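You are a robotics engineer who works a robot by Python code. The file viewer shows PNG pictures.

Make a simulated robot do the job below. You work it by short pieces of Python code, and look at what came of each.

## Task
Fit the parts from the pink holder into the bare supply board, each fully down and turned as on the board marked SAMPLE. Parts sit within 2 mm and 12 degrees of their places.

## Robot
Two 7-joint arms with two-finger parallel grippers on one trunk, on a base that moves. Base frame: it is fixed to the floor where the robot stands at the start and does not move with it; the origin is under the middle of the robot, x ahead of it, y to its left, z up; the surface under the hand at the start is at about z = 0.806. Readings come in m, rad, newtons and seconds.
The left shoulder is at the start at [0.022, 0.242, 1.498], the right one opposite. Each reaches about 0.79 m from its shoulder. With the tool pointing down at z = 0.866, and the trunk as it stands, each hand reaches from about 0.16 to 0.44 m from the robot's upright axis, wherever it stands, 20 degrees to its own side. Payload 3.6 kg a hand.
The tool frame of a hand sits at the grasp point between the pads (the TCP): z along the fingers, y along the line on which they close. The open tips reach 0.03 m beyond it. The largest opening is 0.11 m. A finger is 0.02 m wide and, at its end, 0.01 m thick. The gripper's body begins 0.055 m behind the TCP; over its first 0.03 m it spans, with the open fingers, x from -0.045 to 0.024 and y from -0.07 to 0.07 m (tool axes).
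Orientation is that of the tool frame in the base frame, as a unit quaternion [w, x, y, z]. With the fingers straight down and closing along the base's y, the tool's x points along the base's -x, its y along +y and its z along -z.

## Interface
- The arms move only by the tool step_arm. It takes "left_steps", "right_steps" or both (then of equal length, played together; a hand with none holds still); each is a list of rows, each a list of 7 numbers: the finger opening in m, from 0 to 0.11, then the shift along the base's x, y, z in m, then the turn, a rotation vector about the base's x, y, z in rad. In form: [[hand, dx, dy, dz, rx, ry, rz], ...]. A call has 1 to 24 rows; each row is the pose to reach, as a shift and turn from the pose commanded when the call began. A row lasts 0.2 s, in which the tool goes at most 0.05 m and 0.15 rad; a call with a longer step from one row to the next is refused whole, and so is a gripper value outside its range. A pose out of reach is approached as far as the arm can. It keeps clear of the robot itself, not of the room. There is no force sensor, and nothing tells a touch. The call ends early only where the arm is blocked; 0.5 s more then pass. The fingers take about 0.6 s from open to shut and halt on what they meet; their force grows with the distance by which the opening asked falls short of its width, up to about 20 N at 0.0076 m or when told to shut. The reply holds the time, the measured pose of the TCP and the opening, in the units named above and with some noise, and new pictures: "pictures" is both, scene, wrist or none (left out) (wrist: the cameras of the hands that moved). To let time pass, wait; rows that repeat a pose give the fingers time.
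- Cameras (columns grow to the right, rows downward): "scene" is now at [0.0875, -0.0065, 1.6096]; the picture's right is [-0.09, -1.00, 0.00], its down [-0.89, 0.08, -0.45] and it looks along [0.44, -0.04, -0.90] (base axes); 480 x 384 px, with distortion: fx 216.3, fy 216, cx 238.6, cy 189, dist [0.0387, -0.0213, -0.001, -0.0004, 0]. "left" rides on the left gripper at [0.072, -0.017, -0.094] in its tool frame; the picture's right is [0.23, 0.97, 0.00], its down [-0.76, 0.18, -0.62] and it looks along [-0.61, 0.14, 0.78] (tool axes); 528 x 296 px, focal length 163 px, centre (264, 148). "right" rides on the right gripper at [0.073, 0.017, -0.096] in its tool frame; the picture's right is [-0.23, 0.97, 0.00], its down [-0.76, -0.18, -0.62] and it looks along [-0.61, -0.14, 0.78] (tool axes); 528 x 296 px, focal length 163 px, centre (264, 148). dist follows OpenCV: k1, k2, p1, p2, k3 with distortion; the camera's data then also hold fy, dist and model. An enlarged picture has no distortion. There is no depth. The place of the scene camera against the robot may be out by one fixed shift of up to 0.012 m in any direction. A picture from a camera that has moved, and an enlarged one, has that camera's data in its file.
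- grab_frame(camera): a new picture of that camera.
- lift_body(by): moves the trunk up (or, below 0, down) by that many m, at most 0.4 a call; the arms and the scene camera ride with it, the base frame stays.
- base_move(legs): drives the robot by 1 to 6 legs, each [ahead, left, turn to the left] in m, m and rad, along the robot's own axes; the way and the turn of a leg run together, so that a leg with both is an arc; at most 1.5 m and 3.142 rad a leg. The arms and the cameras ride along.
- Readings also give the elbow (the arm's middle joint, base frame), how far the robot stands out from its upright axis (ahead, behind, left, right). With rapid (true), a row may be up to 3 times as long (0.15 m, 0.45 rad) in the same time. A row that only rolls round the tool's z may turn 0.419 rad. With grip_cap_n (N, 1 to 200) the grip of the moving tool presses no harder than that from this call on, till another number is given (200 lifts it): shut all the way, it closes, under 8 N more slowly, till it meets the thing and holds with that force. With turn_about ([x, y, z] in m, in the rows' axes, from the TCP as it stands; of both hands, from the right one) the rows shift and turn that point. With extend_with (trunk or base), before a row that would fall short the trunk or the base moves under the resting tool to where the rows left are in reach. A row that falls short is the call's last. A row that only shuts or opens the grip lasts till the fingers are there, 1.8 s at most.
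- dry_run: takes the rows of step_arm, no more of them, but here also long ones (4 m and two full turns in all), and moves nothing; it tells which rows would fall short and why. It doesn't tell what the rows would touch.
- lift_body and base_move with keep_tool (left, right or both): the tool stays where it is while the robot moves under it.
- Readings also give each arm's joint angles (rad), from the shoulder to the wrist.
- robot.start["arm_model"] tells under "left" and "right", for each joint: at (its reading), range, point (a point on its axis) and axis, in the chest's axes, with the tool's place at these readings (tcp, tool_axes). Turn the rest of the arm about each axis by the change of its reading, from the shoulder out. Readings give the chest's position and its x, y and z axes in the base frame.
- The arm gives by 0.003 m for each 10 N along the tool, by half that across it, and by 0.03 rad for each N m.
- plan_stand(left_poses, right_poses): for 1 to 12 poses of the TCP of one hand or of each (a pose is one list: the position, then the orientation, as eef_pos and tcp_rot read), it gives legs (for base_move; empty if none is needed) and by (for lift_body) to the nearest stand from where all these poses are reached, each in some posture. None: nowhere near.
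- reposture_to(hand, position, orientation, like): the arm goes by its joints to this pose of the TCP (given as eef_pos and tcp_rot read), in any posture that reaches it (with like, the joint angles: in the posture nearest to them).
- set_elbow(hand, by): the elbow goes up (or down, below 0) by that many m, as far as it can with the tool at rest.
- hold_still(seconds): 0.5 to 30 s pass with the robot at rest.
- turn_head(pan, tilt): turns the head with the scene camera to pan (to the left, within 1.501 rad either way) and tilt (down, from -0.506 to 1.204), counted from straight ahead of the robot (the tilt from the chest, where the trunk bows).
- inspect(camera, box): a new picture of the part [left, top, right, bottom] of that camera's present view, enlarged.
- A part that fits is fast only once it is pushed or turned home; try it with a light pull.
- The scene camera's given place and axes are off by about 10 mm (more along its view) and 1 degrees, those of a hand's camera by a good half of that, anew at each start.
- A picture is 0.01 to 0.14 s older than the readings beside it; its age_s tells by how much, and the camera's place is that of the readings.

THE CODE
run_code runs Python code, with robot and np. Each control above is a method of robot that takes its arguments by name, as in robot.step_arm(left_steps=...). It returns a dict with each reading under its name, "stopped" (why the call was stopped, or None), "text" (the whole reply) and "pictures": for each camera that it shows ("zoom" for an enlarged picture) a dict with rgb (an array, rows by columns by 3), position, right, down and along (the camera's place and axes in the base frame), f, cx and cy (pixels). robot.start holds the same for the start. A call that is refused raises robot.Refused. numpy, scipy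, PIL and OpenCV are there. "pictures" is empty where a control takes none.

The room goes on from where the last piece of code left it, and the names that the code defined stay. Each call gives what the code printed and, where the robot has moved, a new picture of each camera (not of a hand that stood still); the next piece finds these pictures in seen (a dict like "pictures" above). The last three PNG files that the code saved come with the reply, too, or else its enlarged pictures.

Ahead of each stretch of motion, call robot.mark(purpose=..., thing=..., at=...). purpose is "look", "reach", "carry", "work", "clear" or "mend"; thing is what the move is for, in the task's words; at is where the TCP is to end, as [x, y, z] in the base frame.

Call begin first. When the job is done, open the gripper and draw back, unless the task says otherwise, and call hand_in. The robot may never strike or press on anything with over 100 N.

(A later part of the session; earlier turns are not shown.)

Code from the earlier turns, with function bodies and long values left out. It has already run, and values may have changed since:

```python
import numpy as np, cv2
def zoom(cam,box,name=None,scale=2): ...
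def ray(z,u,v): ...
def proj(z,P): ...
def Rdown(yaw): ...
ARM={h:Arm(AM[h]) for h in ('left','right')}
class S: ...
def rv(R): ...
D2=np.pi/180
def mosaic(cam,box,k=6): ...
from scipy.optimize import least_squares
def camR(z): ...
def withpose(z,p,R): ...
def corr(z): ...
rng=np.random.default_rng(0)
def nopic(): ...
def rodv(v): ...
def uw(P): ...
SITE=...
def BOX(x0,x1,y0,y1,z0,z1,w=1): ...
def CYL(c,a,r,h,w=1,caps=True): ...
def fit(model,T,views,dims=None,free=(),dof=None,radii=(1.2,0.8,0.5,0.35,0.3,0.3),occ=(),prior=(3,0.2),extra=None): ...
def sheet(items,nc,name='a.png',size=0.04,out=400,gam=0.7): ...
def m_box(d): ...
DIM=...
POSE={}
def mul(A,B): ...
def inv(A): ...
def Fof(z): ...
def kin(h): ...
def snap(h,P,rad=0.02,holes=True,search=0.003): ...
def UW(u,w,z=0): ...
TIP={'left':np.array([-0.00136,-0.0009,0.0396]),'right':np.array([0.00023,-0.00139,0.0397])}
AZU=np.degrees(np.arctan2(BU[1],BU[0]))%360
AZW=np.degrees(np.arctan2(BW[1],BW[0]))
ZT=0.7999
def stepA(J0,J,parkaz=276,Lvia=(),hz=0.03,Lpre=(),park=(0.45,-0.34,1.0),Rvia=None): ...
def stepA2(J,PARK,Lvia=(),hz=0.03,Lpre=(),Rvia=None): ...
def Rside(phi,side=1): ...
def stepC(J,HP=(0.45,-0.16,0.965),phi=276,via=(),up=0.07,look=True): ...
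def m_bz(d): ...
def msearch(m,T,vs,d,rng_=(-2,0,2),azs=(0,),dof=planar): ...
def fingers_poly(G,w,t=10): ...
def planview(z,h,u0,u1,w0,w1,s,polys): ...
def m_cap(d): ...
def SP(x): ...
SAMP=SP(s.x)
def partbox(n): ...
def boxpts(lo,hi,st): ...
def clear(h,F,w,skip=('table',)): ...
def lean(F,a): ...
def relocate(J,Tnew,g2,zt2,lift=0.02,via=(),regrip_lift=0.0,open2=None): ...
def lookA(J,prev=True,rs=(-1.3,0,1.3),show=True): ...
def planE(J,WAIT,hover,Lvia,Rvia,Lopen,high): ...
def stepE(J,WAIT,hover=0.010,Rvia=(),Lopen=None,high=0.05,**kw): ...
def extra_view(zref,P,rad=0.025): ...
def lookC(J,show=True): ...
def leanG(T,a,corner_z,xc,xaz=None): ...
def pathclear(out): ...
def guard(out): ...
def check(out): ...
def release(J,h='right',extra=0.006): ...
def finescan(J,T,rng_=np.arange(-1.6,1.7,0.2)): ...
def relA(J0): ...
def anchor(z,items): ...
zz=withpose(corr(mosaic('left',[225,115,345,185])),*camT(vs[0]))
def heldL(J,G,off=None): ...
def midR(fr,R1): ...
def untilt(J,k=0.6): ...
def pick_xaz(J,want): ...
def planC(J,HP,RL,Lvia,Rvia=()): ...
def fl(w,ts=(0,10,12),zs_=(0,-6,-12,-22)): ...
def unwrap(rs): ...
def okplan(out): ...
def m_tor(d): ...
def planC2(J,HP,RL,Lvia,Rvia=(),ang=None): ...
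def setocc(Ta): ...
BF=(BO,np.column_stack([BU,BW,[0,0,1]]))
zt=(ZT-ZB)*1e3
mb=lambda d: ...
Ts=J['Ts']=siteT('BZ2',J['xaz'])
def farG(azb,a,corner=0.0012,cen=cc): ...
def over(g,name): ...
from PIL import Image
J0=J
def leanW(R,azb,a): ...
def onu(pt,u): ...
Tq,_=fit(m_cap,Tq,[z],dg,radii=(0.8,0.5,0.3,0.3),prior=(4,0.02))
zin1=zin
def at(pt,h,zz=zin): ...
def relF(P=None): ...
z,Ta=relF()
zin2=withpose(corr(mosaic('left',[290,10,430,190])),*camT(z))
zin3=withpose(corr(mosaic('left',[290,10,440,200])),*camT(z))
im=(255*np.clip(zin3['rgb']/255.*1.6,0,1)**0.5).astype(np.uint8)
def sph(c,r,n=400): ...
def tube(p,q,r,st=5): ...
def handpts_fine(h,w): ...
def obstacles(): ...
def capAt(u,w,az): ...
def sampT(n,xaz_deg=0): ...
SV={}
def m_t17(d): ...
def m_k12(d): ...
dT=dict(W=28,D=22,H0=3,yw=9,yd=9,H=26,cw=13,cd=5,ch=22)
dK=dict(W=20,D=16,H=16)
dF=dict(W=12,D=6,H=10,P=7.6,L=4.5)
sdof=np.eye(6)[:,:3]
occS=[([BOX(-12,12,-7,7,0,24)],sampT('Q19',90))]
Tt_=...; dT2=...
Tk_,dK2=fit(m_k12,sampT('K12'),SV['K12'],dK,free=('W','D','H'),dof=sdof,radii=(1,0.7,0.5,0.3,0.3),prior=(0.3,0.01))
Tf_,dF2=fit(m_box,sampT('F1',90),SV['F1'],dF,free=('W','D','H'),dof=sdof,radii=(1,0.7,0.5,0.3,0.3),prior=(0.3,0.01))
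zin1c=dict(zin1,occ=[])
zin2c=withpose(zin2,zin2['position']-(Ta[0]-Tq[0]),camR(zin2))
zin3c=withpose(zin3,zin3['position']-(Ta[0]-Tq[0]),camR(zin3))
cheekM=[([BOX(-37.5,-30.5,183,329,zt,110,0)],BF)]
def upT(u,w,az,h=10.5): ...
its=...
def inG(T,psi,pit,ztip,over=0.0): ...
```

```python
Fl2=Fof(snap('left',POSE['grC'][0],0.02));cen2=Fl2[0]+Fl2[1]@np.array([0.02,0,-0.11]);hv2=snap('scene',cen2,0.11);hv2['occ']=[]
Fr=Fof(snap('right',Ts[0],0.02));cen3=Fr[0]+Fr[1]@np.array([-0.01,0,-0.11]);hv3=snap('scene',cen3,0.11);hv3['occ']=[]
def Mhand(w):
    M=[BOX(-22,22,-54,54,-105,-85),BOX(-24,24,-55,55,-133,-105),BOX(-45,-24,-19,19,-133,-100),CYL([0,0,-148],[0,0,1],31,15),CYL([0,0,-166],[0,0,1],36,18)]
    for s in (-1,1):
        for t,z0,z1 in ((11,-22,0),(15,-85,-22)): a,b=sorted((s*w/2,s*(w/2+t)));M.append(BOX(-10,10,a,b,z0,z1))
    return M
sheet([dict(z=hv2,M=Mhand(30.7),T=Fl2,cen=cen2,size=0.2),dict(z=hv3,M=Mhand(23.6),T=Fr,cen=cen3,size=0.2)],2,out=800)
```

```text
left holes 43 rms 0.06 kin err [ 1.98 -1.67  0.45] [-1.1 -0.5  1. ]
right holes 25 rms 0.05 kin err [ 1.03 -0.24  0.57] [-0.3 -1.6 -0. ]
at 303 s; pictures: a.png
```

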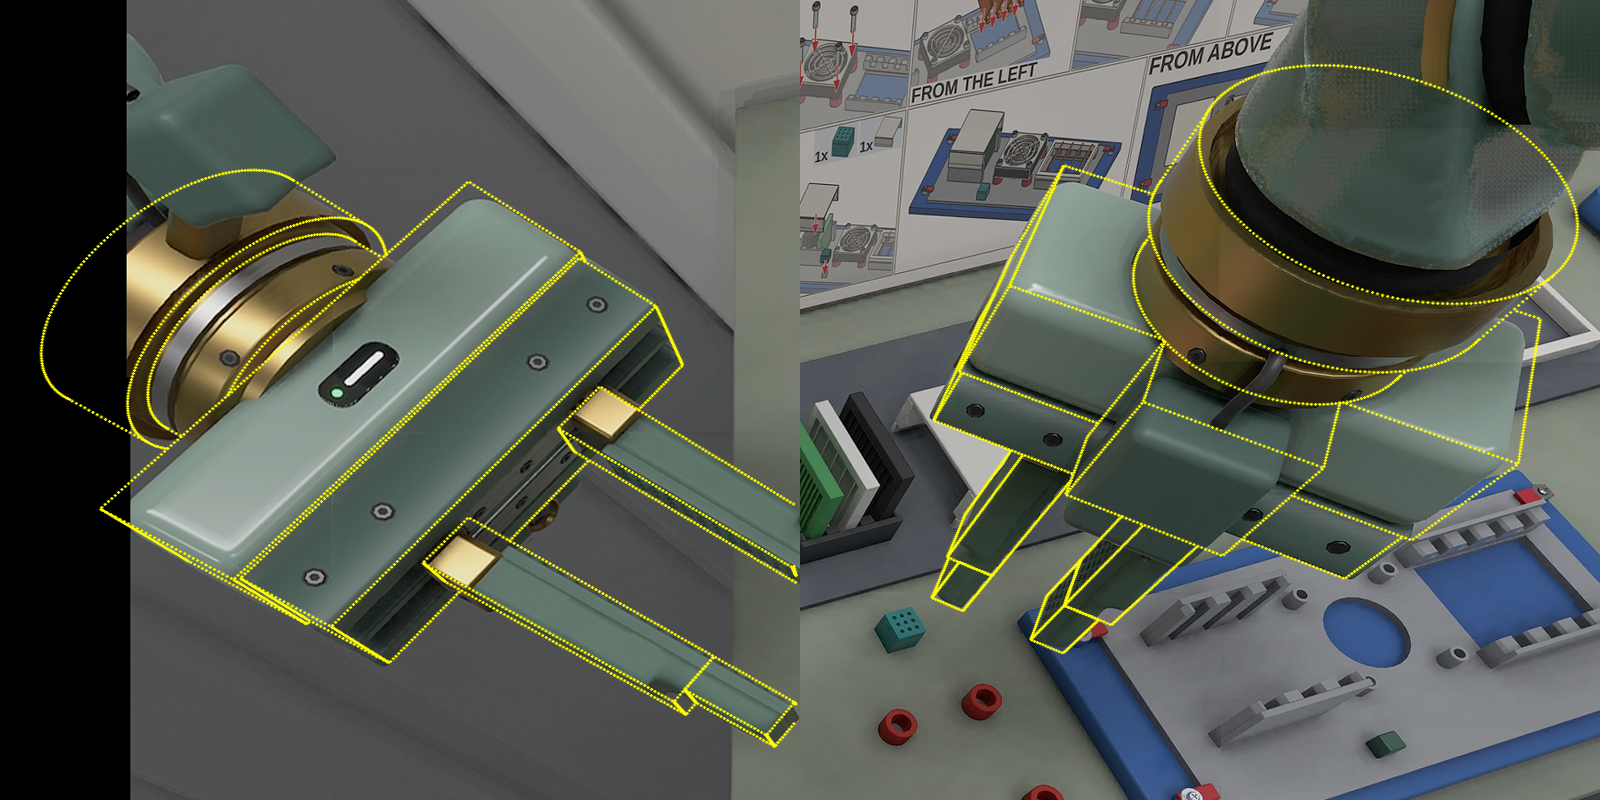

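```python
import functools
@functools.lru_cache(64)
def _hp(h,w):
    w=w*500;sg=-1 if h=='left' else 1
    fin=np.vstack([boxpts([-10,min(s*w,s*(w+t)),z0],[10,max(s*w,s*(w+t)),z1],2.5 if z1==0 else 4) for s in (-1,1) for t,z0,z1 in ((11,-22,0),(15,-85,-22))])
    return {'fingers':fin,'body':np.vstack([boxpts([-24,-55,-132],[24,55,-85],3.5),boxpts([-45,-17,-128],[-24,17,-87],4),tube([0,0,-132],[0,0,-148],31,3),tube([0,0,-148],[0,0,-220],36,4),sph([0,0,-220],50)]),
            'camera':np.vstack([sph([94,22*sg,-141],22),tube([30,7*sg,-155],[85,20*sg,-142],7)])}
def handpts_fine(h,w): return _hp(h,round(float(w),4))
handpts=handpts_fine
def near_obs(): return [o for o in obstacles() if o[0] in('panel','standbase','cheek','wall','table','S_BZ2','S_C10','S_K12','S_L13','S_C9')]
def clr(F,w,O,h='left'):
    out=[]
    for k,P in handpts(h,w).items():
        Pw=F[0]+P@F[1].T*1e-3;best=(99,'');cache={}
        for n,T,lo,hi in O:
            if id(T) not in cache: cache[id(T)]=(Pw-T[0])@T[1]*1e3
            Q=cache[id(T)];e=np.maximum(lo-Q,Q-hi);m=e.max(1)
            if m.min()>best[0]: continue
            d=np.where(m<0,m,np.linalg.norm(np.maximum(e,0),axis=1)).min()
            if d<best[0]: best=(round(float(d),1),n+('L' if n=='cheek' and lo[0]<0 else ''))
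        out.append(best)
    return out
O=near_obs()
for nm,zts,w_,psis,ov in (('T17',(21,24),0.030,(20,23,26,29,32),-1),('K12',(19,22),0.031,(0,-4,-7,-10,-13),0)):
    res=[]
    for psi in psis:
        for pit in (20,23,26,29):
            for zt_ in zts:
                c_=clr(inG(POSE[nm],psi,pit,zt_,ov),w_,O);res.append((min(c_[1][0],c_[2][0],c_[0][0]+3),psi,pit,zt_,c_))
    for r in sorted(res,key=lambda r:-r[0])[:8]: print(nm,r)
```

```text
T17 (8.6, 23, 23, 24, [(5.6, 'cheek'), (9.3, 'cheekL'), (14.6, 'panel')])
T17 (8.2, 23, 26, 21, [(5.4, 'cheek'), (8.2, 'cheek'), (14.8, 'panel')])
T17 (8.2, 23, 26, 24, [(5.4, 'cheek'), (8.2, 'cheek'), (16.4, 'panel')])
T17 (7.6, 23, 23, 21, [(5.6, 'cheek'), (7.6, 'standbase'), (11.8, 'panel')])
T17 (7.4, 20, 23, 21, [(5.3, 'cheek'), (7.4, 'cheek'), (12.1, 'panel')])
T17 (7.4, 20, 23, 24, [(5.3, 'cheek'), (7.4, 'cheek'), (14.9, 'panel')])
T17 (5.5, 20, 20, 24, [(5.4, 'cheek'), (5.5, 'standbase'), (12.9, 'panel')])
T17 (5.5, 23, 20, 24, [(5.8, 'cheek'), (5.5, 'standbase'), (12.5, 'panel')])
K12 (9.9, -7, 26, 22, [(7.0, 'standbase'), (9.9, 'cheekL'), (15.0, 'panel')])
K12 (9.6, -7, 29, 22, [(7.3, 'standbase'), (9.6, 'cheekL'), (13.7, 'panel')])
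K12 (8.9, -7, 23, 22, [(6.8, 'standbase'), (8.9, 'wall'), (11.7, 'panel')])
K12 (7.5, -10, 23, 22, [(6.8, 'standbase'), (7.5, 'cheek'), (11.6, 'panel')])
K12 (7.5, -10, 26, 22, [(7.0, 'standbase'), (7.5, 'cheek'), (13.7, 'panel')])
K12 (7.5, -10, 29, 22, [(7.3, 'standbase'), (7.5, 'cheek'), (12.6, 'panel')])
K12 (7.3, -7, 29, 19, [(4.3, 'standbase'), (9.6, 'cheekL'), (11.9, 'panel')])
K12 (7.3, -10, 29, 19, [(4.3, 'standbase'), (7.5, 'cheek'), (10.7, 'panel')])
at 303 s; pictures: none, as the robot has not moved
```

```python
from scipy.optimize import minimize
def HF(u,w,zz,psi,pit):
    azb=AZW+psi;p=UW(u,w,0);p[2]=ZT+zz*1e-3;return p,leanW(Rdown((azb+180)*D2),azb,90-pit)
def partobs(nm):
    T=POSE[nm];d=DIM[nm.lower()]
    if nm=='T17': return [(nm,T,np.array([-14,-10.8,-4.5]),np.array([14,10.8,2.2])),(nm,T,np.array([-9,-10.3,0]),np.array([9,10.3,25])),(nm,T,np.array([-14,-6,0]),np.array([14,6,21]))]
    return [(nm,T,np.array([-9.4,-7.4,-4.5]),np.array([9.4,7.4,15.4]))]
def optpath(ws,x0,wopen,O,zz,lam=0.12):
    out=[];x=np.array(x0,float)
    for w,z_ in zip(ws,zz):
        xp=x.copy()
        def f(x):
            c_=clr(HF(x[0],w,z_,x[1],x[2]),wopen,O);v=np.minimum([c_[0][0]+3,c_[1][0],c_[2][0]],18);return -(v.min()+0.05*v.sum())+lam*np.linalg.norm((x-xp)*[0.5,1,1])
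        x=minimize(f,xp,method='Nelder-Mead',options=dict(initial_simplex=xp+np.vstack([np.zeros(3),np.diag([-4,5,4])]),maxfev=70,xatol=0.5,fatol=0.1)).x
        out.append((round(x[0],1),w,z_,round(x[1],1),round(x[2],1)));print(out[-1],clr(HF(*out[-1]),wopen,O))
    return out
import time;t0=time.time()
PT17=optpath([253,262,272,284,298,314,332,352],(72,23,24),0.030,O+partobs('K12')+partobs('T17'),[24,24,24,25,26,27,29,33])
print(time.time()-t0)
PK12=optpath([252,262,272,284,298,314,332,352],(26,-7,27),0.031,O+partobs('K12'),[22,22,22,23,24,26,29,33])
```

```text
(71.1, 253, 24, 23.0, 24.4) [(3.8, 'T17'), (8.8, 'cheekL'), (16.1, 'panel')]
(67.2, 262, 24, 20.3, 24.3) [(4.3, 'T17'), (12.0, 'wall'), (19.1, 'panel')]
(65.0, 272, 24, 17.8, 31.3) [(8.0, 'T17'), (11.1, 'wall'), (26.4, 'panel')]
(65.0, 284, 25, 25.9, 32.4) [(10.6, 'standbase'), (10.9, 'panel'), (31.0, 'panel')]
(71.0, 298, 26, 34.7, 32.1) [(7.6, 'cheek'), (10.3, 'panel'), (37.1, 'panel')]
(72.8, 314, 27, 42.8, 31.7) [(7.6, 'cheek'), (10.6, 'cheekL'), (45.3, 'panel')]
(91.9, 332, 29, 55.8, 23.5) [(13.2, 'cheek'), (16.3, 'cheekL'), (55.1, 'panel')]
(91.9, 352, 33, 62.6, 24.9) [(16.2, 'cheek'), (18.2, 'wall'), (67.2, 'panel')]
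14.442670822143555
(26.0, 252, 22, -7.3, 26.9) [(4.0, 'K12'), (10.2, 'cheekL'), (14.1, 'panel')]
(29.5, 262, 22, -6.0, 29.9) [(7.3, 'K12'), (10.4, 'wall'), (20.7, 'panel')]
(29.5, 272, 22, -6.3, 35.4) [(7.8, 'standbase'), (11.8, 'cheek'), (25.4, 'panel')]
(32.3, 284, 23, -3.3, 41.2) [(9.5, 'standbase'), (12.3, 'panel'), (32.4, 'panel')]
(35.7, 298, 24, -0.1, 46.7) [(11.1, 'standbase'), (13.3, 'panel'), (39.3, 'panel')]
(40.1, 314, 26, -0.0, 52.5) [(13.9, 'standbase'), (14.2, 'wall'), (43.6, 'panel')]
(43.7, 332, 29, 0.0, 59.1) [(17.9, 'standbase'), (17.2, 'wall'), (47.1, 'panel')]
(44.3, 352, 33, -0.2, 65.2) [(28.8, 'table'), (17.9, 'wall'), (48.8, 'panel')]
at 303 s; pictures: none, as the robot has not moved
```

```python
def chestAt(b,zc=1.1597,off=0.0583,bow=0.1746):
    Q=rodv([0,0,b[2]]);return np.array([b[0],b[1],zc])+Q@[off,0,0],Q@rodv([0,bow,0])
def ikAt(h,F,q,ez,cC,wz=1):
    c,C=cC;A=ARM[h];p=F[0]-F[1]@TIP[h];pl=C.T@(p-c);Rl=C.T@F[1]
    def f(q):
        pp,RR,P,_=A.fk(q); return np.r_[(pp-pl)*100,rv(RR@Rl.T)*20,((C@P[3]+c)[2]-ez)*wz]
    s=least_squares(f,np.clip(q,A.lim[:,0]+0.04,A.lim[:,1]-0.04),bounds=(A.lim[:,0]+0.03,A.lim[:,1]-0.03),max_nfev=60)
    return s.x,np.linalg.norm(s.fun[:6])/100,[C@p_+c for p_ in A.fk(s.x)[2]]
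def armclr(P,O):
    best=(999,'')
    for a,b,r in ((P[1],P[3],58),(P[3],P[5],48)):
        X=a+np.outer(np.linspace(0,1,20),b-a)
        for n,T,lo,hi in O:
            Q=(X-T[0])@T[1]*1e3;d=np.linalg.norm(np.maximum(np.maximum(lo-Q,Q-hi),0),axis=1).min()-r
            if d<best[0] and n!='wall': best=(round(d),n)
    return best
pathT=[(0,385,60,72,28),(80,352,35,60,26),(73,314,27,43,31),(65,284,25,26,32),(71,253,24,23,24.4)]
pathK=[(44,352,33,0,65),(36,298,24,0,46.7),(26,252,22,-7.3,27)]
q0=np.array([0.9,0.3,-0.6,1.0,2.0,-1.4,2.2])
for b in [(0.135,-0.09,-50),(0.135,-0.09,-70),(0.135,0.0,-50),(0.135,0.0,-70),(0.135,0.08,-60),(0.135,0.08,-80)]:
  for ez in (1.02,1.14):
    cC=chestAt((b[0],b[1],b[2]*D2));q=q0;s=[]
    for x in pathT+pathK:
        q,e,P=ikAt('left',HF(*x),q,ez,cC);s.append((q.copy(),e,armclr(P,O),P[3]))
    Q=np.array([a[0] for a in s]);print(b,ez,'err %.4f'%max(a[1] for a in s),'min',Q.min(0).round(1),'max',Q.max(0).round(1),min(a[2] for a in s),s[-1][3].round(2))
```

```text
(0.135, -0.09, -50) 1.02 err 0.0345 min [-0.4  0.9 -0.7  1.3  2.4 -2.4  1.8] max [ 0.6  1.1  0.6  1.5  2.8 -1.5  2.2] (-25, 'panel') [0.63 0.12 1.03]
(0.135, -0.09, -50) 1.14 err 0.0345 min [-0.6  0.9 -1.9  1.3  2.4 -2.3  1.5] max [ 1.5  1.3  0.5  1.5  2.8 -1.4  2.2] (-25, 'panel') [0.63 0.12 1.03]
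(0.135, -0.09, -70) 1.02 err 0.0306 min [-0.8  0.7  0.5  1.3  2.4 -2.6  1.6] max [-0.5  1.1  1.1  1.6  2.8 -1.7  2. ] (-27, 'panel') [0.64 0.09 1.07]
(0.135, -0.09, -70) 1.14 err 0.0306 min [-1.1  0.7  0.5  1.3  2.4 -2.2  1.5] max [-0.6  1.2  1.1  1.6  2.8 -1.7  2. ] (-27, 'panel') [0.64 0.09 1.07]
(0.135, 0.0, -50) 1.02 err 0.0304 min [-0.2  0.9 -0.8  1.2  2.3 -2.4  1.8] max [ 0.9  1.1  0.3  1.5  2.8 -1.3  2. ] (-8, 'panel') [0.64 0.13 1.  ]
(0.135, 0.0, -50) 1.14 err 0.0304 min [-0.3  0.9 -1.7  1.2  2.5 -2.4  1.6] max [ 1.5  1.3  0.1  1.5  2.8 -1.1  2. ] (-8, 'panel') [0.64 0.13 1.  ]
(0.135, 0.0, -70) 1.02 err 0.0292 min [-0.8  0.7  0.1  1.4  2.4 -2.4  1.8] max [-0.2  1.1  1.   1.5  2.8 -1.4  2. ] (-9, 'panel') [0.65 0.13 1.03]
(0.135, 0.0, -70) 1.14 err 0.0292 min [-1.1  0.8  0.1  1.4  2.5 -2.3  1.4] max [-0.2  1.5  0.9  1.5  2.8 -1.3  2. ] (-9, 'panel') [0.65 0.13 1.03]
(0.135, 0.08, -60) 1.02 err 0.0246 min [-0.4  0.9 -0.6  1.1  2.3 -2.5  1.9] max [ 0.8  1.1  0.5  1.6  2.8 -1.1  2.1] (-8, 'panel') [0.65 0.13 0.99]
(0.135, 0.08, -60) 1.14 err 0.0246 min [-0.6  0.9 -1.6  1.1  2.5 -2.5  1.6] max [ 1.4  1.2  0.5  1.6  2.8 -0.9  2.1] (-8, 'panel') [0.65 0.13 0.99]
(0.135, 0.08, -80) 1.02 err 0.0285 min [-0.8  0.6  0.3  1.4  2.4 -2.3  1.8] max [-0.3  1.1  1.1  1.6  2.8 -1.3  2.1] (0, 'panel') [0.65 0.13 1.01]
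(0.135, 0.08, -80) 1.14 err 0.0285 min [-1.1  0.7  0.3  1.4  2.5 -2.3  1.5] max [-0.3  1.4  1.   1.6  2.8 -1.2  1.9] (0, 'panel') [0.65 0.13 1.01]
at 303 s; pictures: none, as the robot has not moved
```

```python
A=ARM['left'];q=np.array(S.r['left_joint angles']);pp,RR,P,ax=A.fk(q);ax=np.array(ax);print([round(np.degrees(np.arccos(ax[i]@ax[i+1]))) for i in range(6)])
for q6 in (0,-0.5,-1,-1.5,-2,-2.5,-2.83):
    qq=q.copy();qq[5]=q6;a_=np.array(A.fk(qq)[3]);print(q6,round(np.degrees(np.arccos(np.clip(a_[4]@a_[6],-1,1)))),end='; ')
print()
def allsol(F,cC,ez,n=14):
    out=[]
    for i in range(n):
        q=np.r_[rng.uniform(-.3,1.3),rng.uniform(0.2,1.2),rng.uniform(-1.5,1),1.3,rng.uniform(-2.7,2.7,3)]
        q,e,P=ikAt('left',F,q,ez,cC)
        if e<5e-4 and all(np.abs(q-o[0]).max()>0.3 for o in out): out.append((q,P))
    return out
for b in [(0.135,-0.09,-40),(0.135,0.05,-60),(0.135,0.15,-75)]:
    cC=chestAt((b[0],b[1],b[2]*D2))
    for nm,x in (('T',pathT[-1]),('K',pathK[-1])):
        for ez in (1.0,1.15):
            for q,P in allsol(HF(*x),cC,ez): print(b,nm,ez,q.round(2),P[3].round(2),armclr(P,O))
```

```text
[90, 90, 90, 90, 60, 60]
0 0; -0.5 25; -1 49; -1.5 72; -2 94; -2.5 111; -2.83 118; 
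(0.135, -0.09, -40) T 1.0 [ 0.81  0.91 -0.82  1.16 -1.66  2.09 -2.63] [0.61 0.13 1.  ] (-11, 'panel')
(0.135, -0.09, -40) T 1.0 [ 0.66  0.78 -0.45  1.16  2.83 -2.34  2.18] [0.59 0.12 0.97] (-24, 'panel')
(0.135, -0.09, -40) T 1.0 [ 1.55  0.95 -2.17  1.16 -2.83 -1.72  1.35] [0.65 0.1  1.1 ] (22, 'panel')
(0.135, -0.09, -40) T 1.15 [ 1.47  0.97 -2.01  1.16 -0.84  1.74 -2.79] [0.65 0.11 1.09] (19, 'panel')
(0.135, -0.09, -40) T 1.15 [ 0.67  0.78 -0.46  1.16  2.83 -2.33  2.18] [0.59 0.12 0.97] (-24, 'panel')
(0.135, -0.09, -40) K 1.0 [ 1.54 -0.03  2.13  0.98 -0.13  2.83  1.61] [ 0.59 -0.14  1.08] (4, 'panel')
(0.135, -0.09, -40) K 1.0 [ 1.54 -0.03  2.13  0.98 -0.73 -2.83  1.  ] [ 0.59 -0.14  1.08] (4, 'panel')
(0.135, -0.09, -40) K 1.0 [ 1.04  0.79 -1.07  0.98 -2.41  2.83  2.76] [0.63 0.08 1.01] (-6, 'panel')
(0.135, -0.09, -40) K 1.15 [ 1.69  0.11  2.54  0.98 -1.45 -2.38  0.77] [ 0.62 -0.11  1.11] (19, 'panel')
(0.135, -0.09, -40) K 1.15 [ 1.69  0.11  2.54  0.98 -0.11  2.38  2.11] [ 0.62 -0.11  1.11] (19, 'panel')
(0.135, 0.05, -60) T 1.0 [ 1.51  1.19 -2.12  1.26 -2.83 -1.51  1.3 ] [0.69 0.13 1.11] (33, 'panel')
(0.135, 0.05, -60) T 1.0 [ 0.45  1.03 -0.44  1.26 -1.48  1.84 -2.41] [0.65 0.17 1.  ] (7, 'panel')
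(0.135, 0.05, -60) T 1.0 [ 0.45  1.03 -0.44  1.26  2.83 -1.84  1.9 ] [0.65 0.17 1.  ] (7, 'panel')
(0.135, 0.05, -60) T 1.15 [ 1.05  1.22 -1.45  1.26 -0.87  1.57 -2.56] [0.68 0.16 1.07] (26, 'panel')
(0.135, 0.05, -60) T 1.15 [ 0.45  1.04 -0.45  1.26  2.83 -1.84  1.89] [0.65 0.17 1.  ] (8, 'panel')
(0.135, 0.05, -60) T 1.15 [ 1.75  1.09 -2.54  1.26 -2.6  -1.51  1.15] [0.7  0.1  1.13] (36, 'panel')
(0.135, 0.05, -60) T 1.15 [ 1.75  0.34  2.54  1.26 -1.02 -2.28  0.92] [ 0.63 -0.09  1.13] (18, 'panel')
(0.135, 0.05, -60) K 1.0 [ 1.55  0.15  2.18  1.06 -0.02  2.83  1.68] [ 0.59 -0.12  1.08] (6, 'panel')
(0.135, 0.05, -60) K 1.0 [ 1.58  0.99 -2.25  1.06 -2.83 -2.    1.32] [0.69 0.07 1.11] (39, 'panel')
(0.135, 0.05, -60) K 1.0 [ 1.55  0.15  2.18  1.06 -0.63 -2.83  1.08] [ 0.59 -0.12  1.08] (6, 'panel')
(0.135, 0.05, -60) K 1.15 [1.71 0.3  2.54 1.06 0.04 2.35 2.2 ] [ 0.62 -0.09  1.12] (22, 'panel')
(0.135, 0.05, -60) K 1.15 [ 1.71  0.92 -2.54  1.06 -2.68 -1.96  1.19] [0.69 0.05 1.12] (41, 'panel')
(0.135, 0.15, -75) T 1.0 [ 0.17  1.05 -0.09  1.22  2.82 -1.78  1.89] [0.66 0.18 1.  ] (12, 'panel')
(0.135, 0.15, -75) T 1.0 [ 0.17  1.05 -0.09  1.22 -1.44  1.78 -2.36] [0.66 0.18 1.  ] (12, 'panel')
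(0.135, 0.15, -75) T 1.0 [ 1.2   1.36 -1.78  1.22 -2.83 -1.48  1.33] [0.7  0.14 1.1 ] (34, 'panel')
(0.135, 0.15, -75) T 1.15 [ 0.81  1.35 -1.27  1.22 -0.71  1.5  -2.58] [0.69 0.15 1.09] (31, 'panel')
(0.135, 0.15, -75) T 1.15 [ 0.17  1.07 -0.12  1.22  2.83 -1.77  1.87] [0.66 0.18 1.  ] (13, 'panel')
(0.135, 0.15, -75) T 1.15 [ 1.73  1.26 -2.54  1.22 -2.53 -1.49  1.15] [0.7  0.11 1.13] (36, 'panel')
(0.135, 0.15, -75) T 1.15 [ 1.33  1.35 -1.94  1.22 -0.5   1.47 -2.69] [0.7  0.13 1.11] (35, 'panel')
(0.135, 0.15, -75) K 1.0 [ 0.51  0.91 -0.16  0.98 -2.55  2.83  2.97] [0.65 0.11 0.98] (-13, 'panel')
(0.135, 0.15, -75) K 1.0 [ 1.4   1.17 -1.99  0.98 -2.83 -2.03  1.4 ] [0.69 0.08 1.1 ] (37, 'panel')
(0.135, 0.15, -75) K 1.15 [ 1.67  1.07 -2.54  0.98 -2.58 -1.97  1.21] [0.69 0.05 1.12] (40, 'panel')
(0.135, 0.15, -75) K 1.15 [ 0.51  0.91 -0.16  0.98 -2.55  2.83  2.97] [0.65 0.11 0.98] (-13, 'panel')
at 303 s; pictures: none, as the robot has not moved
```

```python
gs=robot.grab_frame(camera='scene')['pictures']['scene'];gs['cam']='scene'
zz=corr(mosaic('scene',[0,0,130,330],k=3)) if False else corr(zoom('scene',[0,0,200,330]))
zz['cam']='scene';im=(255*np.clip(zz['rgb']/255.*1.5,0,1)**0.5).astype(np.uint8);s_=1000/im.shape[0];im=cv2.resize(im,None,fx=s_,fy=s_,interpolation=cv2.INTER_CUBIC)
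for x in np.arange(0,1.01,0.1):
    for y in np.arange(0.2,1.31,0.1):
        u=proj(zz,np.array([x,y,0]))*s_
        if 0<u[0]<im.shape[1] and 0<u[1]<im.shape[0]:
            cv2.circle(im,(int(u[0]),int(u[1])),2,(255,255,0),-1)
            if round(x*10)%2==0 and round(y*10)%2==0: cv2.putText(im,'%.1f,%.1f'%(x,y),(int(u[0])+3,int(u[1])),0,0.4,(0,255,255),1)
Image.fromarray(im).save('a.png');nopic()
```

```text
Traceback (most recent call last):
  File "code177", line 2, in <module>
    zz=corr(mosaic('scene',[0,0,130,330],k=3)) if False else corr(zoom('scene',[0,0,200,330]))
                                                             ~~~~^^^^^^^^^^^^^^^^^^^^^^^^^^^^^
KeyError: 'cam'
at 303 s; pictures: 4069_zoom.png
```

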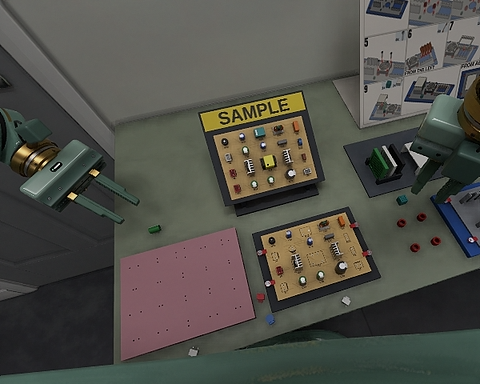

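```python
zz=zoom('scene',[0,0,200,330]);zz['cam']='scene';zz=corr(zz)
def floorgrid(zz,name,H=900,xs=np.arange(-0.6,1.01,0.1),ys=np.arange(-0.4,1.51,0.1)):
    im=(255*np.clip(zz['rgb']/255.*1.3,0,1)**0.5).astype(np.uint8);s_=H/im.shape[0];im=cv2.resize(im,None,fx=s_,fy=s_,interpolation=cv2.INTER_CUBIC)
    for x in xs:
        for y in ys:
            X=np.array([x,y,0])
            if (X-zz['position'])@zz['along']<0.1: continue
            u=proj(zz,X)*s_
            if 0<u[0]<im.shape[1] and 0<u[1]<im.shape[0]:
                cv2.circle(im,(int(u[0]),int(u[1])),2,(255,255,0),-1)
                if round(x*10)%2==0 and round(y*10)%2==0: cv2.putText(im,'%.1f,%.1f'%(x,y),(int(u[0])+3,int(u[1])),0,0.4,(0,255,255),1)
    Image.fromarray(im).save(name)
floorgrid(zz,'a.png',800,ys=np.arange(0.2,1.5,0.1));floorgrid(kin('left'),'b.png',700,xs=np.arange(-1.2,0.9,0.1),ys=np.arange(-0.6,1.5,0.1))
print([k for k in ('S0','S1','SA','L0','R0','Lb','Sb') if k in globals()],[(k,globals()[k]['position'].round(2).tolist(),np.round(globals()[k]['along'],2).tolist()) for k in ('S0','S1','SA','L0','Lb','Sb','W0','W10')])
```

```text
['S0', 'S1', 'SA', 'L0', 'R0', 'Lb', 'Sb'] [('S0', [0.09, -0.01, 1.61], [0.44, -0.04, -0.9]), ('S1', [0.09, -0.01, 1.61], [0.44, -0.04, -0.9]), ('SA', [0.09, -0.01, 1.61], [0.44, -0.04, -0.9]), ('L0', [0.33, 0.06, 1.15], [0.61, 0.14, -0.78]), ('Lb', [0.33, 0.06, 1.15], [0.61, 0.14, -0.78]), ('Sb', [0.09, -0.01, 1.61], [0.44, -0.04, -0.9]), ('W0', [0.32, 0.06, 1.16], [0.62, 0.14, -0.77]), ('W10', [0.35, -0.04, 1.04], [0.43, -0.47, -0.77])]
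at 303 s; pictures: a.png, b.png
```

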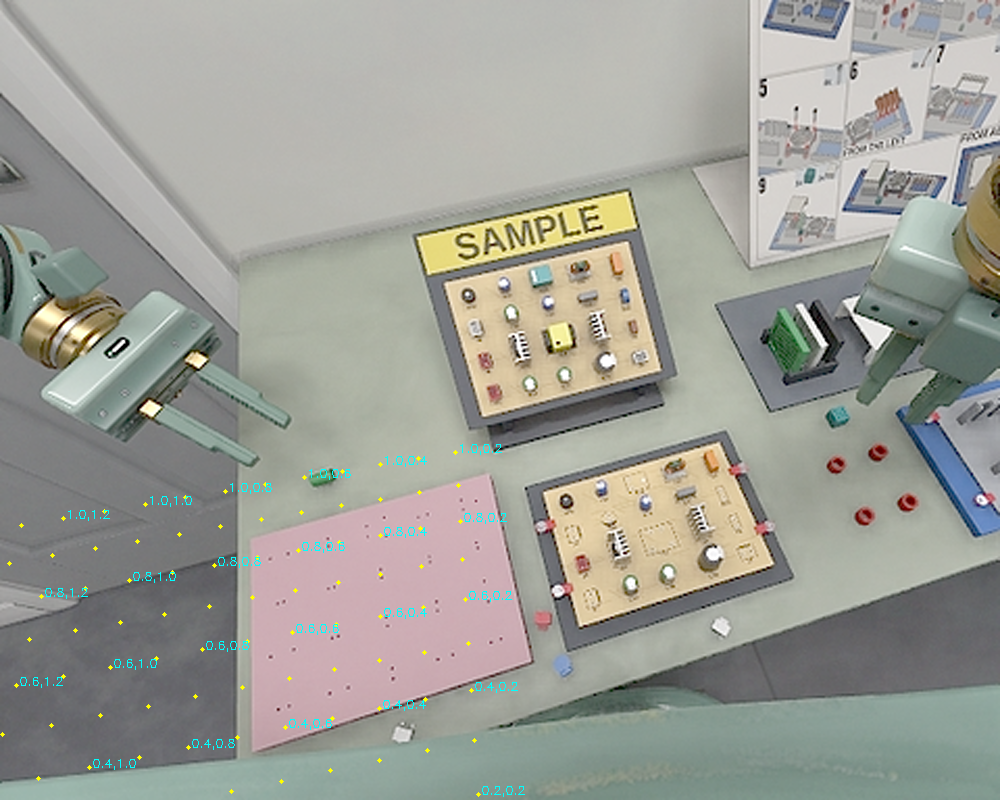

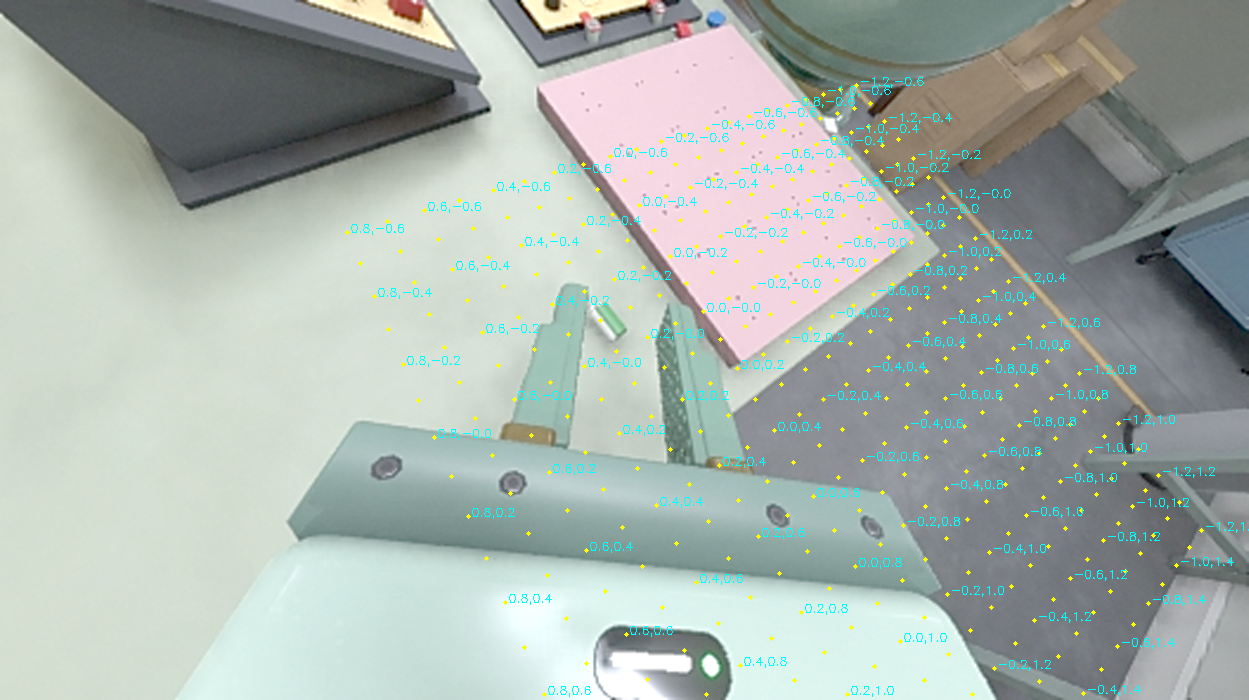

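```python
def ik3(F,q,q3,cC,h='left'):
    c,C=cC;A=ARM[h];p=F[0]-F[1]@TIP[h];pl=C.T@(p-c);Rl=C.T@F[1];ix=[0,1,3,4,5,6]
    def f(x):
        qq=np.insert(x,2,q3);pp,RR,_,_=A.fk(qq);return np.r_[(pp-pl)*10,rv(RR@Rl.T)*2]
    s=least_squares(f,q[ix],method='lm',max_nfev=200);qq=np.insert(s.x,2,q3)
    return qq,np.linalg.norm(s.fun),[C@p_+c for p_ in A.fk(qq)[2]]
def armclr2(P,O):
    best=(999,'')
    for a,b,r in ((P[1],P[3],60),(P[3],P[3]+0.8*(P[5]-P[3]),48)):
        X=a+np.outer(np.linspace(0,1,16),b-a)
        for n,T,lo,hi in O:
            Q=(X-T[0])@T[1]*1e3;d=np.linalg.norm(np.maximum(np.maximum(lo-Q,Q-hi),0),axis=1).min()-r
            if d<best[0]: best=(round(d),n[:2])
    return best
O2=[o for o in O if o[0]!='cheek']
keys=[pathT[0],pathT[2],pathT[-1],pathK[0],pathK[-1]]
for b in [(0.135,0.05,-60),(0.135,0.15,-75),(0.22,0.33,-65),(0.33,0.44,-75),(0.42,0.47,-85),(0.48,0.48,-90)]:
    cC=chestAt((b[0],b[1],b[2]*D2));print(b)
    for q3 in (-2.4,-2.0,-1.5,-1.0,-0.5,0.0,0.5):
        q=np.array([0.6-0.4*q3,0.7,q3,1.1,2.3-0.5*q3,-1.4,2.0]);row=[]
        for x in keys:
            q,e,P=ik3(HF(*x),q,q3,cC);qw=(q+np.pi)%(2*np.pi)-np.pi
            mg=np.minimum(qw-A.lim[:,0],A.lim[:,1]-qw);row.append('--' if e>1e-3 else '%d:%.2f/%d%s'%(mg.argmin()+1,mg.min(),*armclr2(P,O2)))
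        print('   ',q3,row,q.round(1))
```

```text
(0.135, 0.05, -60)
    -2.4 ['5:-0.25/51wa', '5:0.03/36wa', '3:0.17/35pa', '3:0.17/41wa', '5:0.11/40pa'] [ 1.7  1.  -2.4  1.1  3.5 -2.   1.3]
    -2.0 ['5:0.02/48wa', '5:-0.13/36wa', '5:-0.02/32pa', '5:0.30/41wa', '5:-0.07/37pa'] [ 1.5  1.  -2.   1.1  3.3 -2.   1.4]
    -1.5 ['7:0.51/47wa', '7:0.67/37wa', '7:0.43/27pa', '7:0.50/42wa', '7:-0.04/28pa'] [ 1.2  1.1 -1.5  1.1 -7.8  2.2  9.5]
    -1.0 ['5:0.40/45wa', '5:-0.15/39wa', '5:-0.18/20pa', '5:0.47/43wa', '5:-0.23/12pa'] [ 0.9  1.  -1.   1.1  9.4 -2.4 -4.4]
    -0.5 ['--', '1:-0.07/45wa', '1:-0.19/23pa', '2:-0.18/58wa', '1:-0.25/26pa'] [-1.4  2.8 -0.5  1.1  4.8 -2.3  0.8]
    0.0 ['--', '1:0.09/36wa', '1:-0.08/35pa', '5:-0.14/46wa', '1:-0.16/38pa'] [-1.3  2.5  0.   1.1  4.1 -2.   0.9]
    0.5 ['--', '1:-0.07/35wa', '1:-0.19/36pa', '5:0.06/42wa', '1:-0.25/41pa'] [-1.4  2.3  0.5  1.1  3.7 -1.9  1.1]
(0.135, 0.15, -75)
    -2.4 ['--', '5:0.06/34wa', '3:0.17/36pa', '3:0.17/40wa', '3:0.17/40pa'] [ 1.6  1.1 -2.4  1.   3.6 -2.   1.3]
    -2.0 ['5:0.27/43wa', '5:-0.00/34wa', '5:0.10/35pa', '5:0.27/40wa', '5:0.03/38pa'] [ 1.4  1.2 -2.   1.   3.5 -2.   1.4]
    -1.5 ['5:0.69/41wa', '5:-0.05/34wa', '5:-0.05/32pa', '5:0.34/40wa', '5:-0.13/32pa'] [ 1.1  1.2 -1.5  1.   3.3 -2.1  1.6]
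    -1.0 ['2:0.66/41wa', '5:-0.11/34wa', '5:-0.19/29pa', '5:0.40/40wa', '5:-0.26/23pa'] [ 0.8  1.2 -1.   1.   3.2 -2.2  1.7]
    -0.5 ['--', '1:-0.01/44wa', '1:-0.20/22pa', '2:0.07/56wa', '1:-0.28/24pa'] [-1.4  2.6 -0.5  1.   4.9 -2.3  0.9]
    0.0 ['--', '1:0.24/34wa', '1:-0.06/35pa', '5:-0.27/44wa', '1:-0.19/37pa'] [-1.3  2.3  0.   1.   4.2 -2.   1. ]
    0.5 ['--', '1:-0.01/34wa', '1:-0.20/36pa', '5:0.11/40wa', '1:-0.28/40pa'] [-1.4  2.1  0.5  1.   3.8 -2.   1.2]
(0.22, 0.33, -65)
    -2.4 ['3:0.17/3wa', '3:0.17/23wa', '3:0.17/33pa', '3:0.17/42wa', '--'] [ 1.4  0.3 -2.4  0.2  5.7  2.2 -3.1]
    -2.0 ['3:0.57/2wa', '3:0.57/21wa', '7:0.55/33pa', '4:0.51/40wa', '--'] [ 1.4  0.3 -2.   0.2  5.3  2.2 -3. ]
    -1.5 ['5:0.16/6wa', '5:0.01/22wa', '5:-0.27/31pa', '5:0.38/40wa', '--'] [ 1.4  0.3 -1.5  0.2  3.2 -2.2  1.7]
    -1.0 ['5:0.68/15wa', '5:0.39/25wa', '5:0.14/25pa', '4:0.51/41wa', '--'] [ 1.3  0.3 -1.   0.2  2.8 -2.3  1.8]
    -0.5 ['7:0.47/25wa', '5:0.73/31wa', '5:0.51/17pa', '4:0.51/44wa', '--'] [ 1.3  0.3 -0.5  0.2  2.4 -2.4  1.9]
    0.0 ['7:0.34/38wa', '7:0.68/41wa', '4:0.64/5pa', '4:0.51/49wa', '--'] [ 1.3  0.2  0.   0.2  1.9 -2.5  1.9]
    0.5 ['7:0.33/38ta', '2:0.49/24pa', '2:0.50/-8pa', '6:0.46/53wa', '--'] [ 1.3  0.2  0.5  0.2  2.6 -3.7  3. ]
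(0.33, 0.44, -75)
    -2.4 ['3:0.17/-60wa', '3:0.17/-17wa', '3:0.17/32wa', '3:0.17/29wa', '--'] [ 1.4  0.2 -2.4  0.2 -0.4  2.   3.5]
    -2.0 ['5:0.22/-60wa', '5:-0.12/-34wa', '5:0.13/26wa', '5:0.04/27wa', '--'] [ 1.4  0.3 -2.   0.2  3.7 -2.   1.7]
    -1.5 ['5:-0.15/-60wa', '5:0.20/-37wa', '5:-0.18/23wa', '5:0.43/26wa', '--'] [ 1.4  0.3 -1.5  0.2  3.2 -2.   1.7]
    -1.0 ['5:0.32/-60wa', '4:1.13/-23wa', '4:0.72/31wa', '4:0.56/28wa', '--'] [ 1.3  0.2 -1.   0.2  4.5  2.  -2.7]
    -0.5 ['7:0.03/-60wa', '7:0.64/15wa', '5:0.66/36wa', '4:0.56/31wa', '--'] [ 1.3  0.2 -0.5  0.2  2.3 -2.1  1.8]
    0.0 ['7:0.00/23wa', '7:0.58/28wa', '2:0.59/27pa', '4:0.56/37wa', '--'] [ 1.3  0.2  0.   0.2  1.8 -2.2  1.9]
    0.5 ['7:0.28/50ta', '2:0.38/40pa', '2:0.41/13pa', '2:0.44/42wa', '--'] [ 1.3  0.1  0.5  0.2  1.3 -2.2  1.9]
(0.42, 0.47, -85)
    -2.4 ['3:0.17/-60wa', '3:0.17/-60wa', '3:0.17/-42wa', '3:0.17/-38wa', '3:0.17/13wa'] [ 1.5  0.4 -2.4  0.6 -0.2  1.6  3.6]
    -2.0 ['5:0.18/-60wa', '5:-0.06/-60wa', '5:0.10/-60wa', '5:0.26/-58wa', '5:0.11/0wa'] [ 1.4  0.5 -2.   0.6  3.5 -1.6  1.6]
    -1.5 ['5:0.00/-60wa', '5:0.57/-60wa', '5:-0.07/-60wa', '5:0.56/-60wa', '5:-0.23/-4wa'] [ 1.3  0.5 -1.5  0.6  3.1 -1.7  1.7]
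    -1.0 ['5:-0.19/-60wa', '4:1.07/-60wa', '2:1.08/-59wa', '5:0.72/-54wa', '4:0.58/3wa'] [ 1.2  0.5 -1.   0.6  4.7  1.8 -2.4]
    -0.5 ['4:0.49/-60wa', '7:0.40/-60wa', '5:0.77/-22wa', '7:0.51/-19wa', '5:0.52/21wa'] [ 1.1  0.4 -0.5  0.6  2.3 -2.   2. ]
    0.0 ['7:0.06/-53wa', '7:0.40/14wa', '2:0.64/32wa', '6:0.43/26wa', '4:0.58/27wa'] [ 1.   0.2  0.   0.6  2.  -2.2  2.1]
    0.5 ['7:0.19/46wa', '2:0.33/33ta', '2:0.35/21pa', '6:0.21/40wa', '6:0.41/27pa'] [ 1.1  0.1  0.5  0.6  1.6 -2.5  2.2]
(0.48, 0.48, -90)
    -2.4 ['3:0.17/-60wa', '7:-0.03/-60wa', '3:0.17/-60wa', '3:0.17/-60wa', '3:0.17/-42wa'] [ 1.6  0.5 -2.4  0.9 -0.1  1.3  3.7]
    -2.0 ['5:0.22/-60wa', '7:-0.12/-60wa', '3:0.57/-60wa', '3:0.57/-60wa', '3:0.57/-60wa'] [ 1.5  0.6 -2.   0.9 -0.4  1.3  3.9]
    -1.5 ['5:0.11/-60wa', '7:0.14/-60wa', '5:0.01/-60wa', '7:0.61/-60wa', '5:-0.13/-60wa'] [ 1.3  0.6 -1.5  0.9  3.  -1.4  1.7]
    -1.0 ['5:-0.01/-60wa', '4:0.93/-60wa', '2:1.13/-60wa', '5:0.74/-60wa', '4:0.86/-60wa'] [ 1.1  0.6 -1.   0.9  4.9  1.5 -2.1]
    -0.5 ['5:-0.21/-60wa', '5:0.77/-60wa', '2:0.94/-60wa', '5:0.21/-60wa', '2:0.83/-31wa'] [ 0.9  0.4 -0.5  0.9  4.3  1.8 -2.2]
    0.0 ['7:0.21/-60wa', '7:0.28/-23wa', '2:0.63/8wa', '7:0.28/7wa', '2:0.62/17wa'] [ 0.9  0.2  0.   0.9  2.  -2.1  2.3]
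    0.5 ['2:0.13/45wa', '2:0.27/24ta', '2:0.29/28pa', '6:0.08/37wa', '6:0.37/28pa'] [ 0.9 -0.   0.5  0.9  1.7 -2.5  2.4]
at 303 s; pictures: none, as the robot has not moved
```

```python
def wrap(q): return (q+np.pi)%(2*np.pi)-np.pi
def branch(F,q3,cC,br):
    best=None
    for q1 in (0.5-0.45*q3,1.3):
        for s5 in ((2.3-0.5*q3,-1.8,1.8),) if br=='A' else ((-1.7-0.5*q3,1.8,-2.5),):
            q,e,P=ik3(F,np.r_[q1,0.7,q3,1.0,s5],q3,cC);q=wrap(q)
            if e<1e-3 and q[3]>0 and -0.4<q[1]<1.6 and (q[5]<0)==(br=='A'): return q,P
    return None,None
keys=[pathT[0],pathT[2],pathT[-1],pathK[0],(28,252,22,-5,29)]
print(clr(HF(*keys[-1]),0.035,O+partobs('K12')))
for b in [(0.135,-0.02,-50),(0.135,0.08,-55),(0.135,0.08,-75),(0.14,0.18,-60),(0.14,0.18,-80),(0.17,0.26,-75)]:
    cC=chestAt((b[0],b[1],b[2]*D2));print(b)
    for br in 'AB':
      for q3 in (-2.4,-1.8,-1.2,-0.7,-0.3):
        row=[];ok=0
        for x in keys:
            q,P=branch(HF(*x),q3,cC,br)
            if q is None: row.append('--');continue
            mg=np.minimum(q-A.lim[:,0],A.lim[:,1]-q);c_=armclr2(P,O2);row.append('%d:%.2f/%d'%(mg.argmin()+1,mg.min(),c_[0]));ok+=mg.min()>0 and c_[0]>5
        if ok>=4: print('   ',br,q3,row,None if q is None else q.round(1))
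```

```text
[(3.9, 'K12'), (9.2, 'cheekL'), (14.1, 'panel')]
(0.135, -0.02, -50)
    A -2.4 ['--', '5:0.05/39', '5:0.16/32', '5:0.15/44', '5:0.02/40'] [ 1.7  0.9 -2.4  1.1 -2.8 -1.9  1.2]
    B -1.8 ['7:0.66/53', '7:0.60/41', '7:0.34/24', '7:0.43/45', '7:-0.04/31'] [ 1.4  1.  -1.8  1.1 -1.4  2.1 -3. ]
    B -1.2 ['7:0.64/53', '7:0.72/43', '7:0.46/14', '7:0.38/46', '7:-0.04/14'] [ 1.   1.  -1.2  1.1 -1.8  2.3 -3. ]
(0.135, 0.08, -55)
    A -2.4 ['5:-0.03/45', '5:0.14/36', '3:0.17/32', '5:0.02/43', '3:0.17/37'] [ 1.6  0.7 -2.4  0.9 -2.7 -2.   1.3]
    B -2.4 ['3:0.17/45', '3:0.17/36', '3:0.17/32', '3:0.17/43', '7:-0.14/37'] [ 1.6  0.7 -2.4  0.9 -0.8  2.   3.1]
    B -1.8 ['3:0.77/46', '7:0.71/36', '7:0.42/26', '7:0.49/42', '7:-0.01/30'] [ 1.4  0.8 -1.8  0.9 -1.3  2.1 -3. ]
    B -1.2 ['7:0.82/46', '7:0.86/39', '7:0.55/17', '7:0.43/44', '7:-0.00/13'] [ 1.1  0.8 -1.2  0.9 -1.8  2.3 -3. ]
    B -0.7 ['7:0.86/46', '7:0.95/42', '7:0.60/6', '7:0.26/47', '7:-0.10/-8'] [ 0.9  0.7 -0.7  0.9 -2.4  2.7  3.1]
(0.135, 0.08, -75)
(0.14, 0.18, -60)
    A -2.4 ['5:0.11/38', '3:0.17/34', '3:0.17/28', '5:-0.15/45', '3:0.17/21'] [ 1.5  0.5 -2.4  0.5 -2.4 -2.2  1.5]
    B -2.4 ['3:0.17/38', '3:0.17/34', '3:0.17/28', '3:0.17/45', '7:-0.04/21'] [ 1.5  0.5 -2.4  0.5 -0.8  2.2  3. ]
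    B -1.8 ['3:0.77/39', '3:0.77/34', '7:0.45/24', '7:0.47/43', '7:-0.14/16'] [ 1.4  0.6 -1.8  0.5 -1.3  2.3  3.1]
    B -1.2 ['4:0.97/40', '7:0.96/36', '7:0.59/17', '7:0.42/44', '7:-0.12/7'] [ 1.2  0.6 -1.2  0.5 -1.9  2.5  3.1]
    B -0.7 ['4:0.97/41', '7:1.04/39', '7:0.63/7', '7:0.25/47', '7:0.04/-3'] [ 1.1  0.5 -0.7  0.5 -2.6  2.7  3. ]
(0.14, 0.18, -80)
    A -2.4 ['--', '5:0.06/33', '3:0.17/37', '3:0.17/39', '5:0.15/43'] [ 1.6  1.2 -2.4  1.  -2.7 -1.9  1.2]
    B -1.8 ['--', '7:0.53/33', '7:0.31/35', '7:0.56/39', '7:0.02/40'] [ 1.3  1.3 -1.8  1.  -1.   1.9 -3. ]
    B -1.2 ['--', '7:0.53/33', '7:0.40/33', '7:0.56/39', '7:0.09/35'] [ 0.9  1.3 -1.2  1.  -1.3  2.  -2.9]
    B -0.7 ['--', '7:0.53/33', '7:0.48/30', '7:0.55/39', '7:0.11/26'] [ 0.6  1.2 -0.7  1.  -1.6  2.1 -2.9]
    B -0.3 ['--', '7:0.54/33', '7:0.57/24', '7:0.52/40', '7:0.07/10'] [ 0.4  1.1 -0.3  1.  -1.9  2.3 -2.9]
(0.17, 0.26, -75)
    B -1.8 ['--', '3:0.77/26', '7:0.51/37', '7:0.64/35', '7:0.10/36'] [ 1.4  0.9 -1.8  0.8 -1.1  2.  -2.9]
    B -1.2 ['--', '7:0.96/27', '7:0.66/32', '7:0.62/36', '7:0.16/25'] [ 1.1  0.9 -1.2  0.8 -1.5  2.1 -2.8]
    B -0.7 ['--', '7:1.09/28', '7:0.76/26', '7:0.52/38', '7:0.12/12'] [ 0.9  0.8 -0.7  0.8 -2.   2.3 -2.9]
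at 303 s; pictures: none, as the robot has not moved
```

```python
zb_=dict(J0['zB']);zb_.update(f=163.,cx=264.,cy=148.);print(J0['name'],zb_['position'])
def fl(pt,h): p,d=ray(zb_,*pt);return (p+d*(h-p[2])/d[2]).round(3)
print('front leg foot',fl((268,42),0),fl((264,42),0),fl((274,42),0));print('rail',fl((275,58),0.12),fl((356,72),0.12),'rear',fl((360,62),0))
print('bench corner',fl((167,99),ZT),fl((176,91),ZT-0.025))
ax_=np.array([0.1353,-0.0919])
for pt,hs in (((222,39),(0.02,0.08)),((243,55),(0.02,0.08)),((247,63),(0.02,0.08)),((200,39),(0.1,0.2,0.3)),((242,75),(0.1,0.2,0.3))):
    print(pt,[(fl(pt,h)[:2].tolist(),round(float(np.linalg.norm(fl(pt,h)[:2]-ax_)),3)) for h in hs])
```

```text
buzzer [0.34406794 0.27485651 0.94009415]
front leg foot [0.397 0.184 0.   ] [0.379 0.177 0.   ] [0.425 0.194 0.   ]
rail [0.441 0.149 0.12 ] [0.822 0.223 0.12 ] rear [0.879 0.263 0.   ]
bench corner [0.282 0.191 0.8  ] [0.28  0.188 0.775]
(222, 39) [([0.188, 0.124], 0.222), ([0.198, 0.134], 0.234)]
(243, 55) [([0.298, 0.093], 0.246), ([0.301, 0.105], 0.257)]
(247, 63) [([0.327, 0.065], 0.248), ([0.328, 0.079], 0.258)]
(200, 39) [([0.112, 0.105], 0.198), ([0.14, 0.126], 0.218), ([0.167, 0.146], 0.24)]
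(242, 75) [([0.32, 0.024], 0.218), ([0.323, 0.054], 0.238), ([0.326, 0.084], 0.259)]
at 303 s; pictures: none, as the robot has not moved
```

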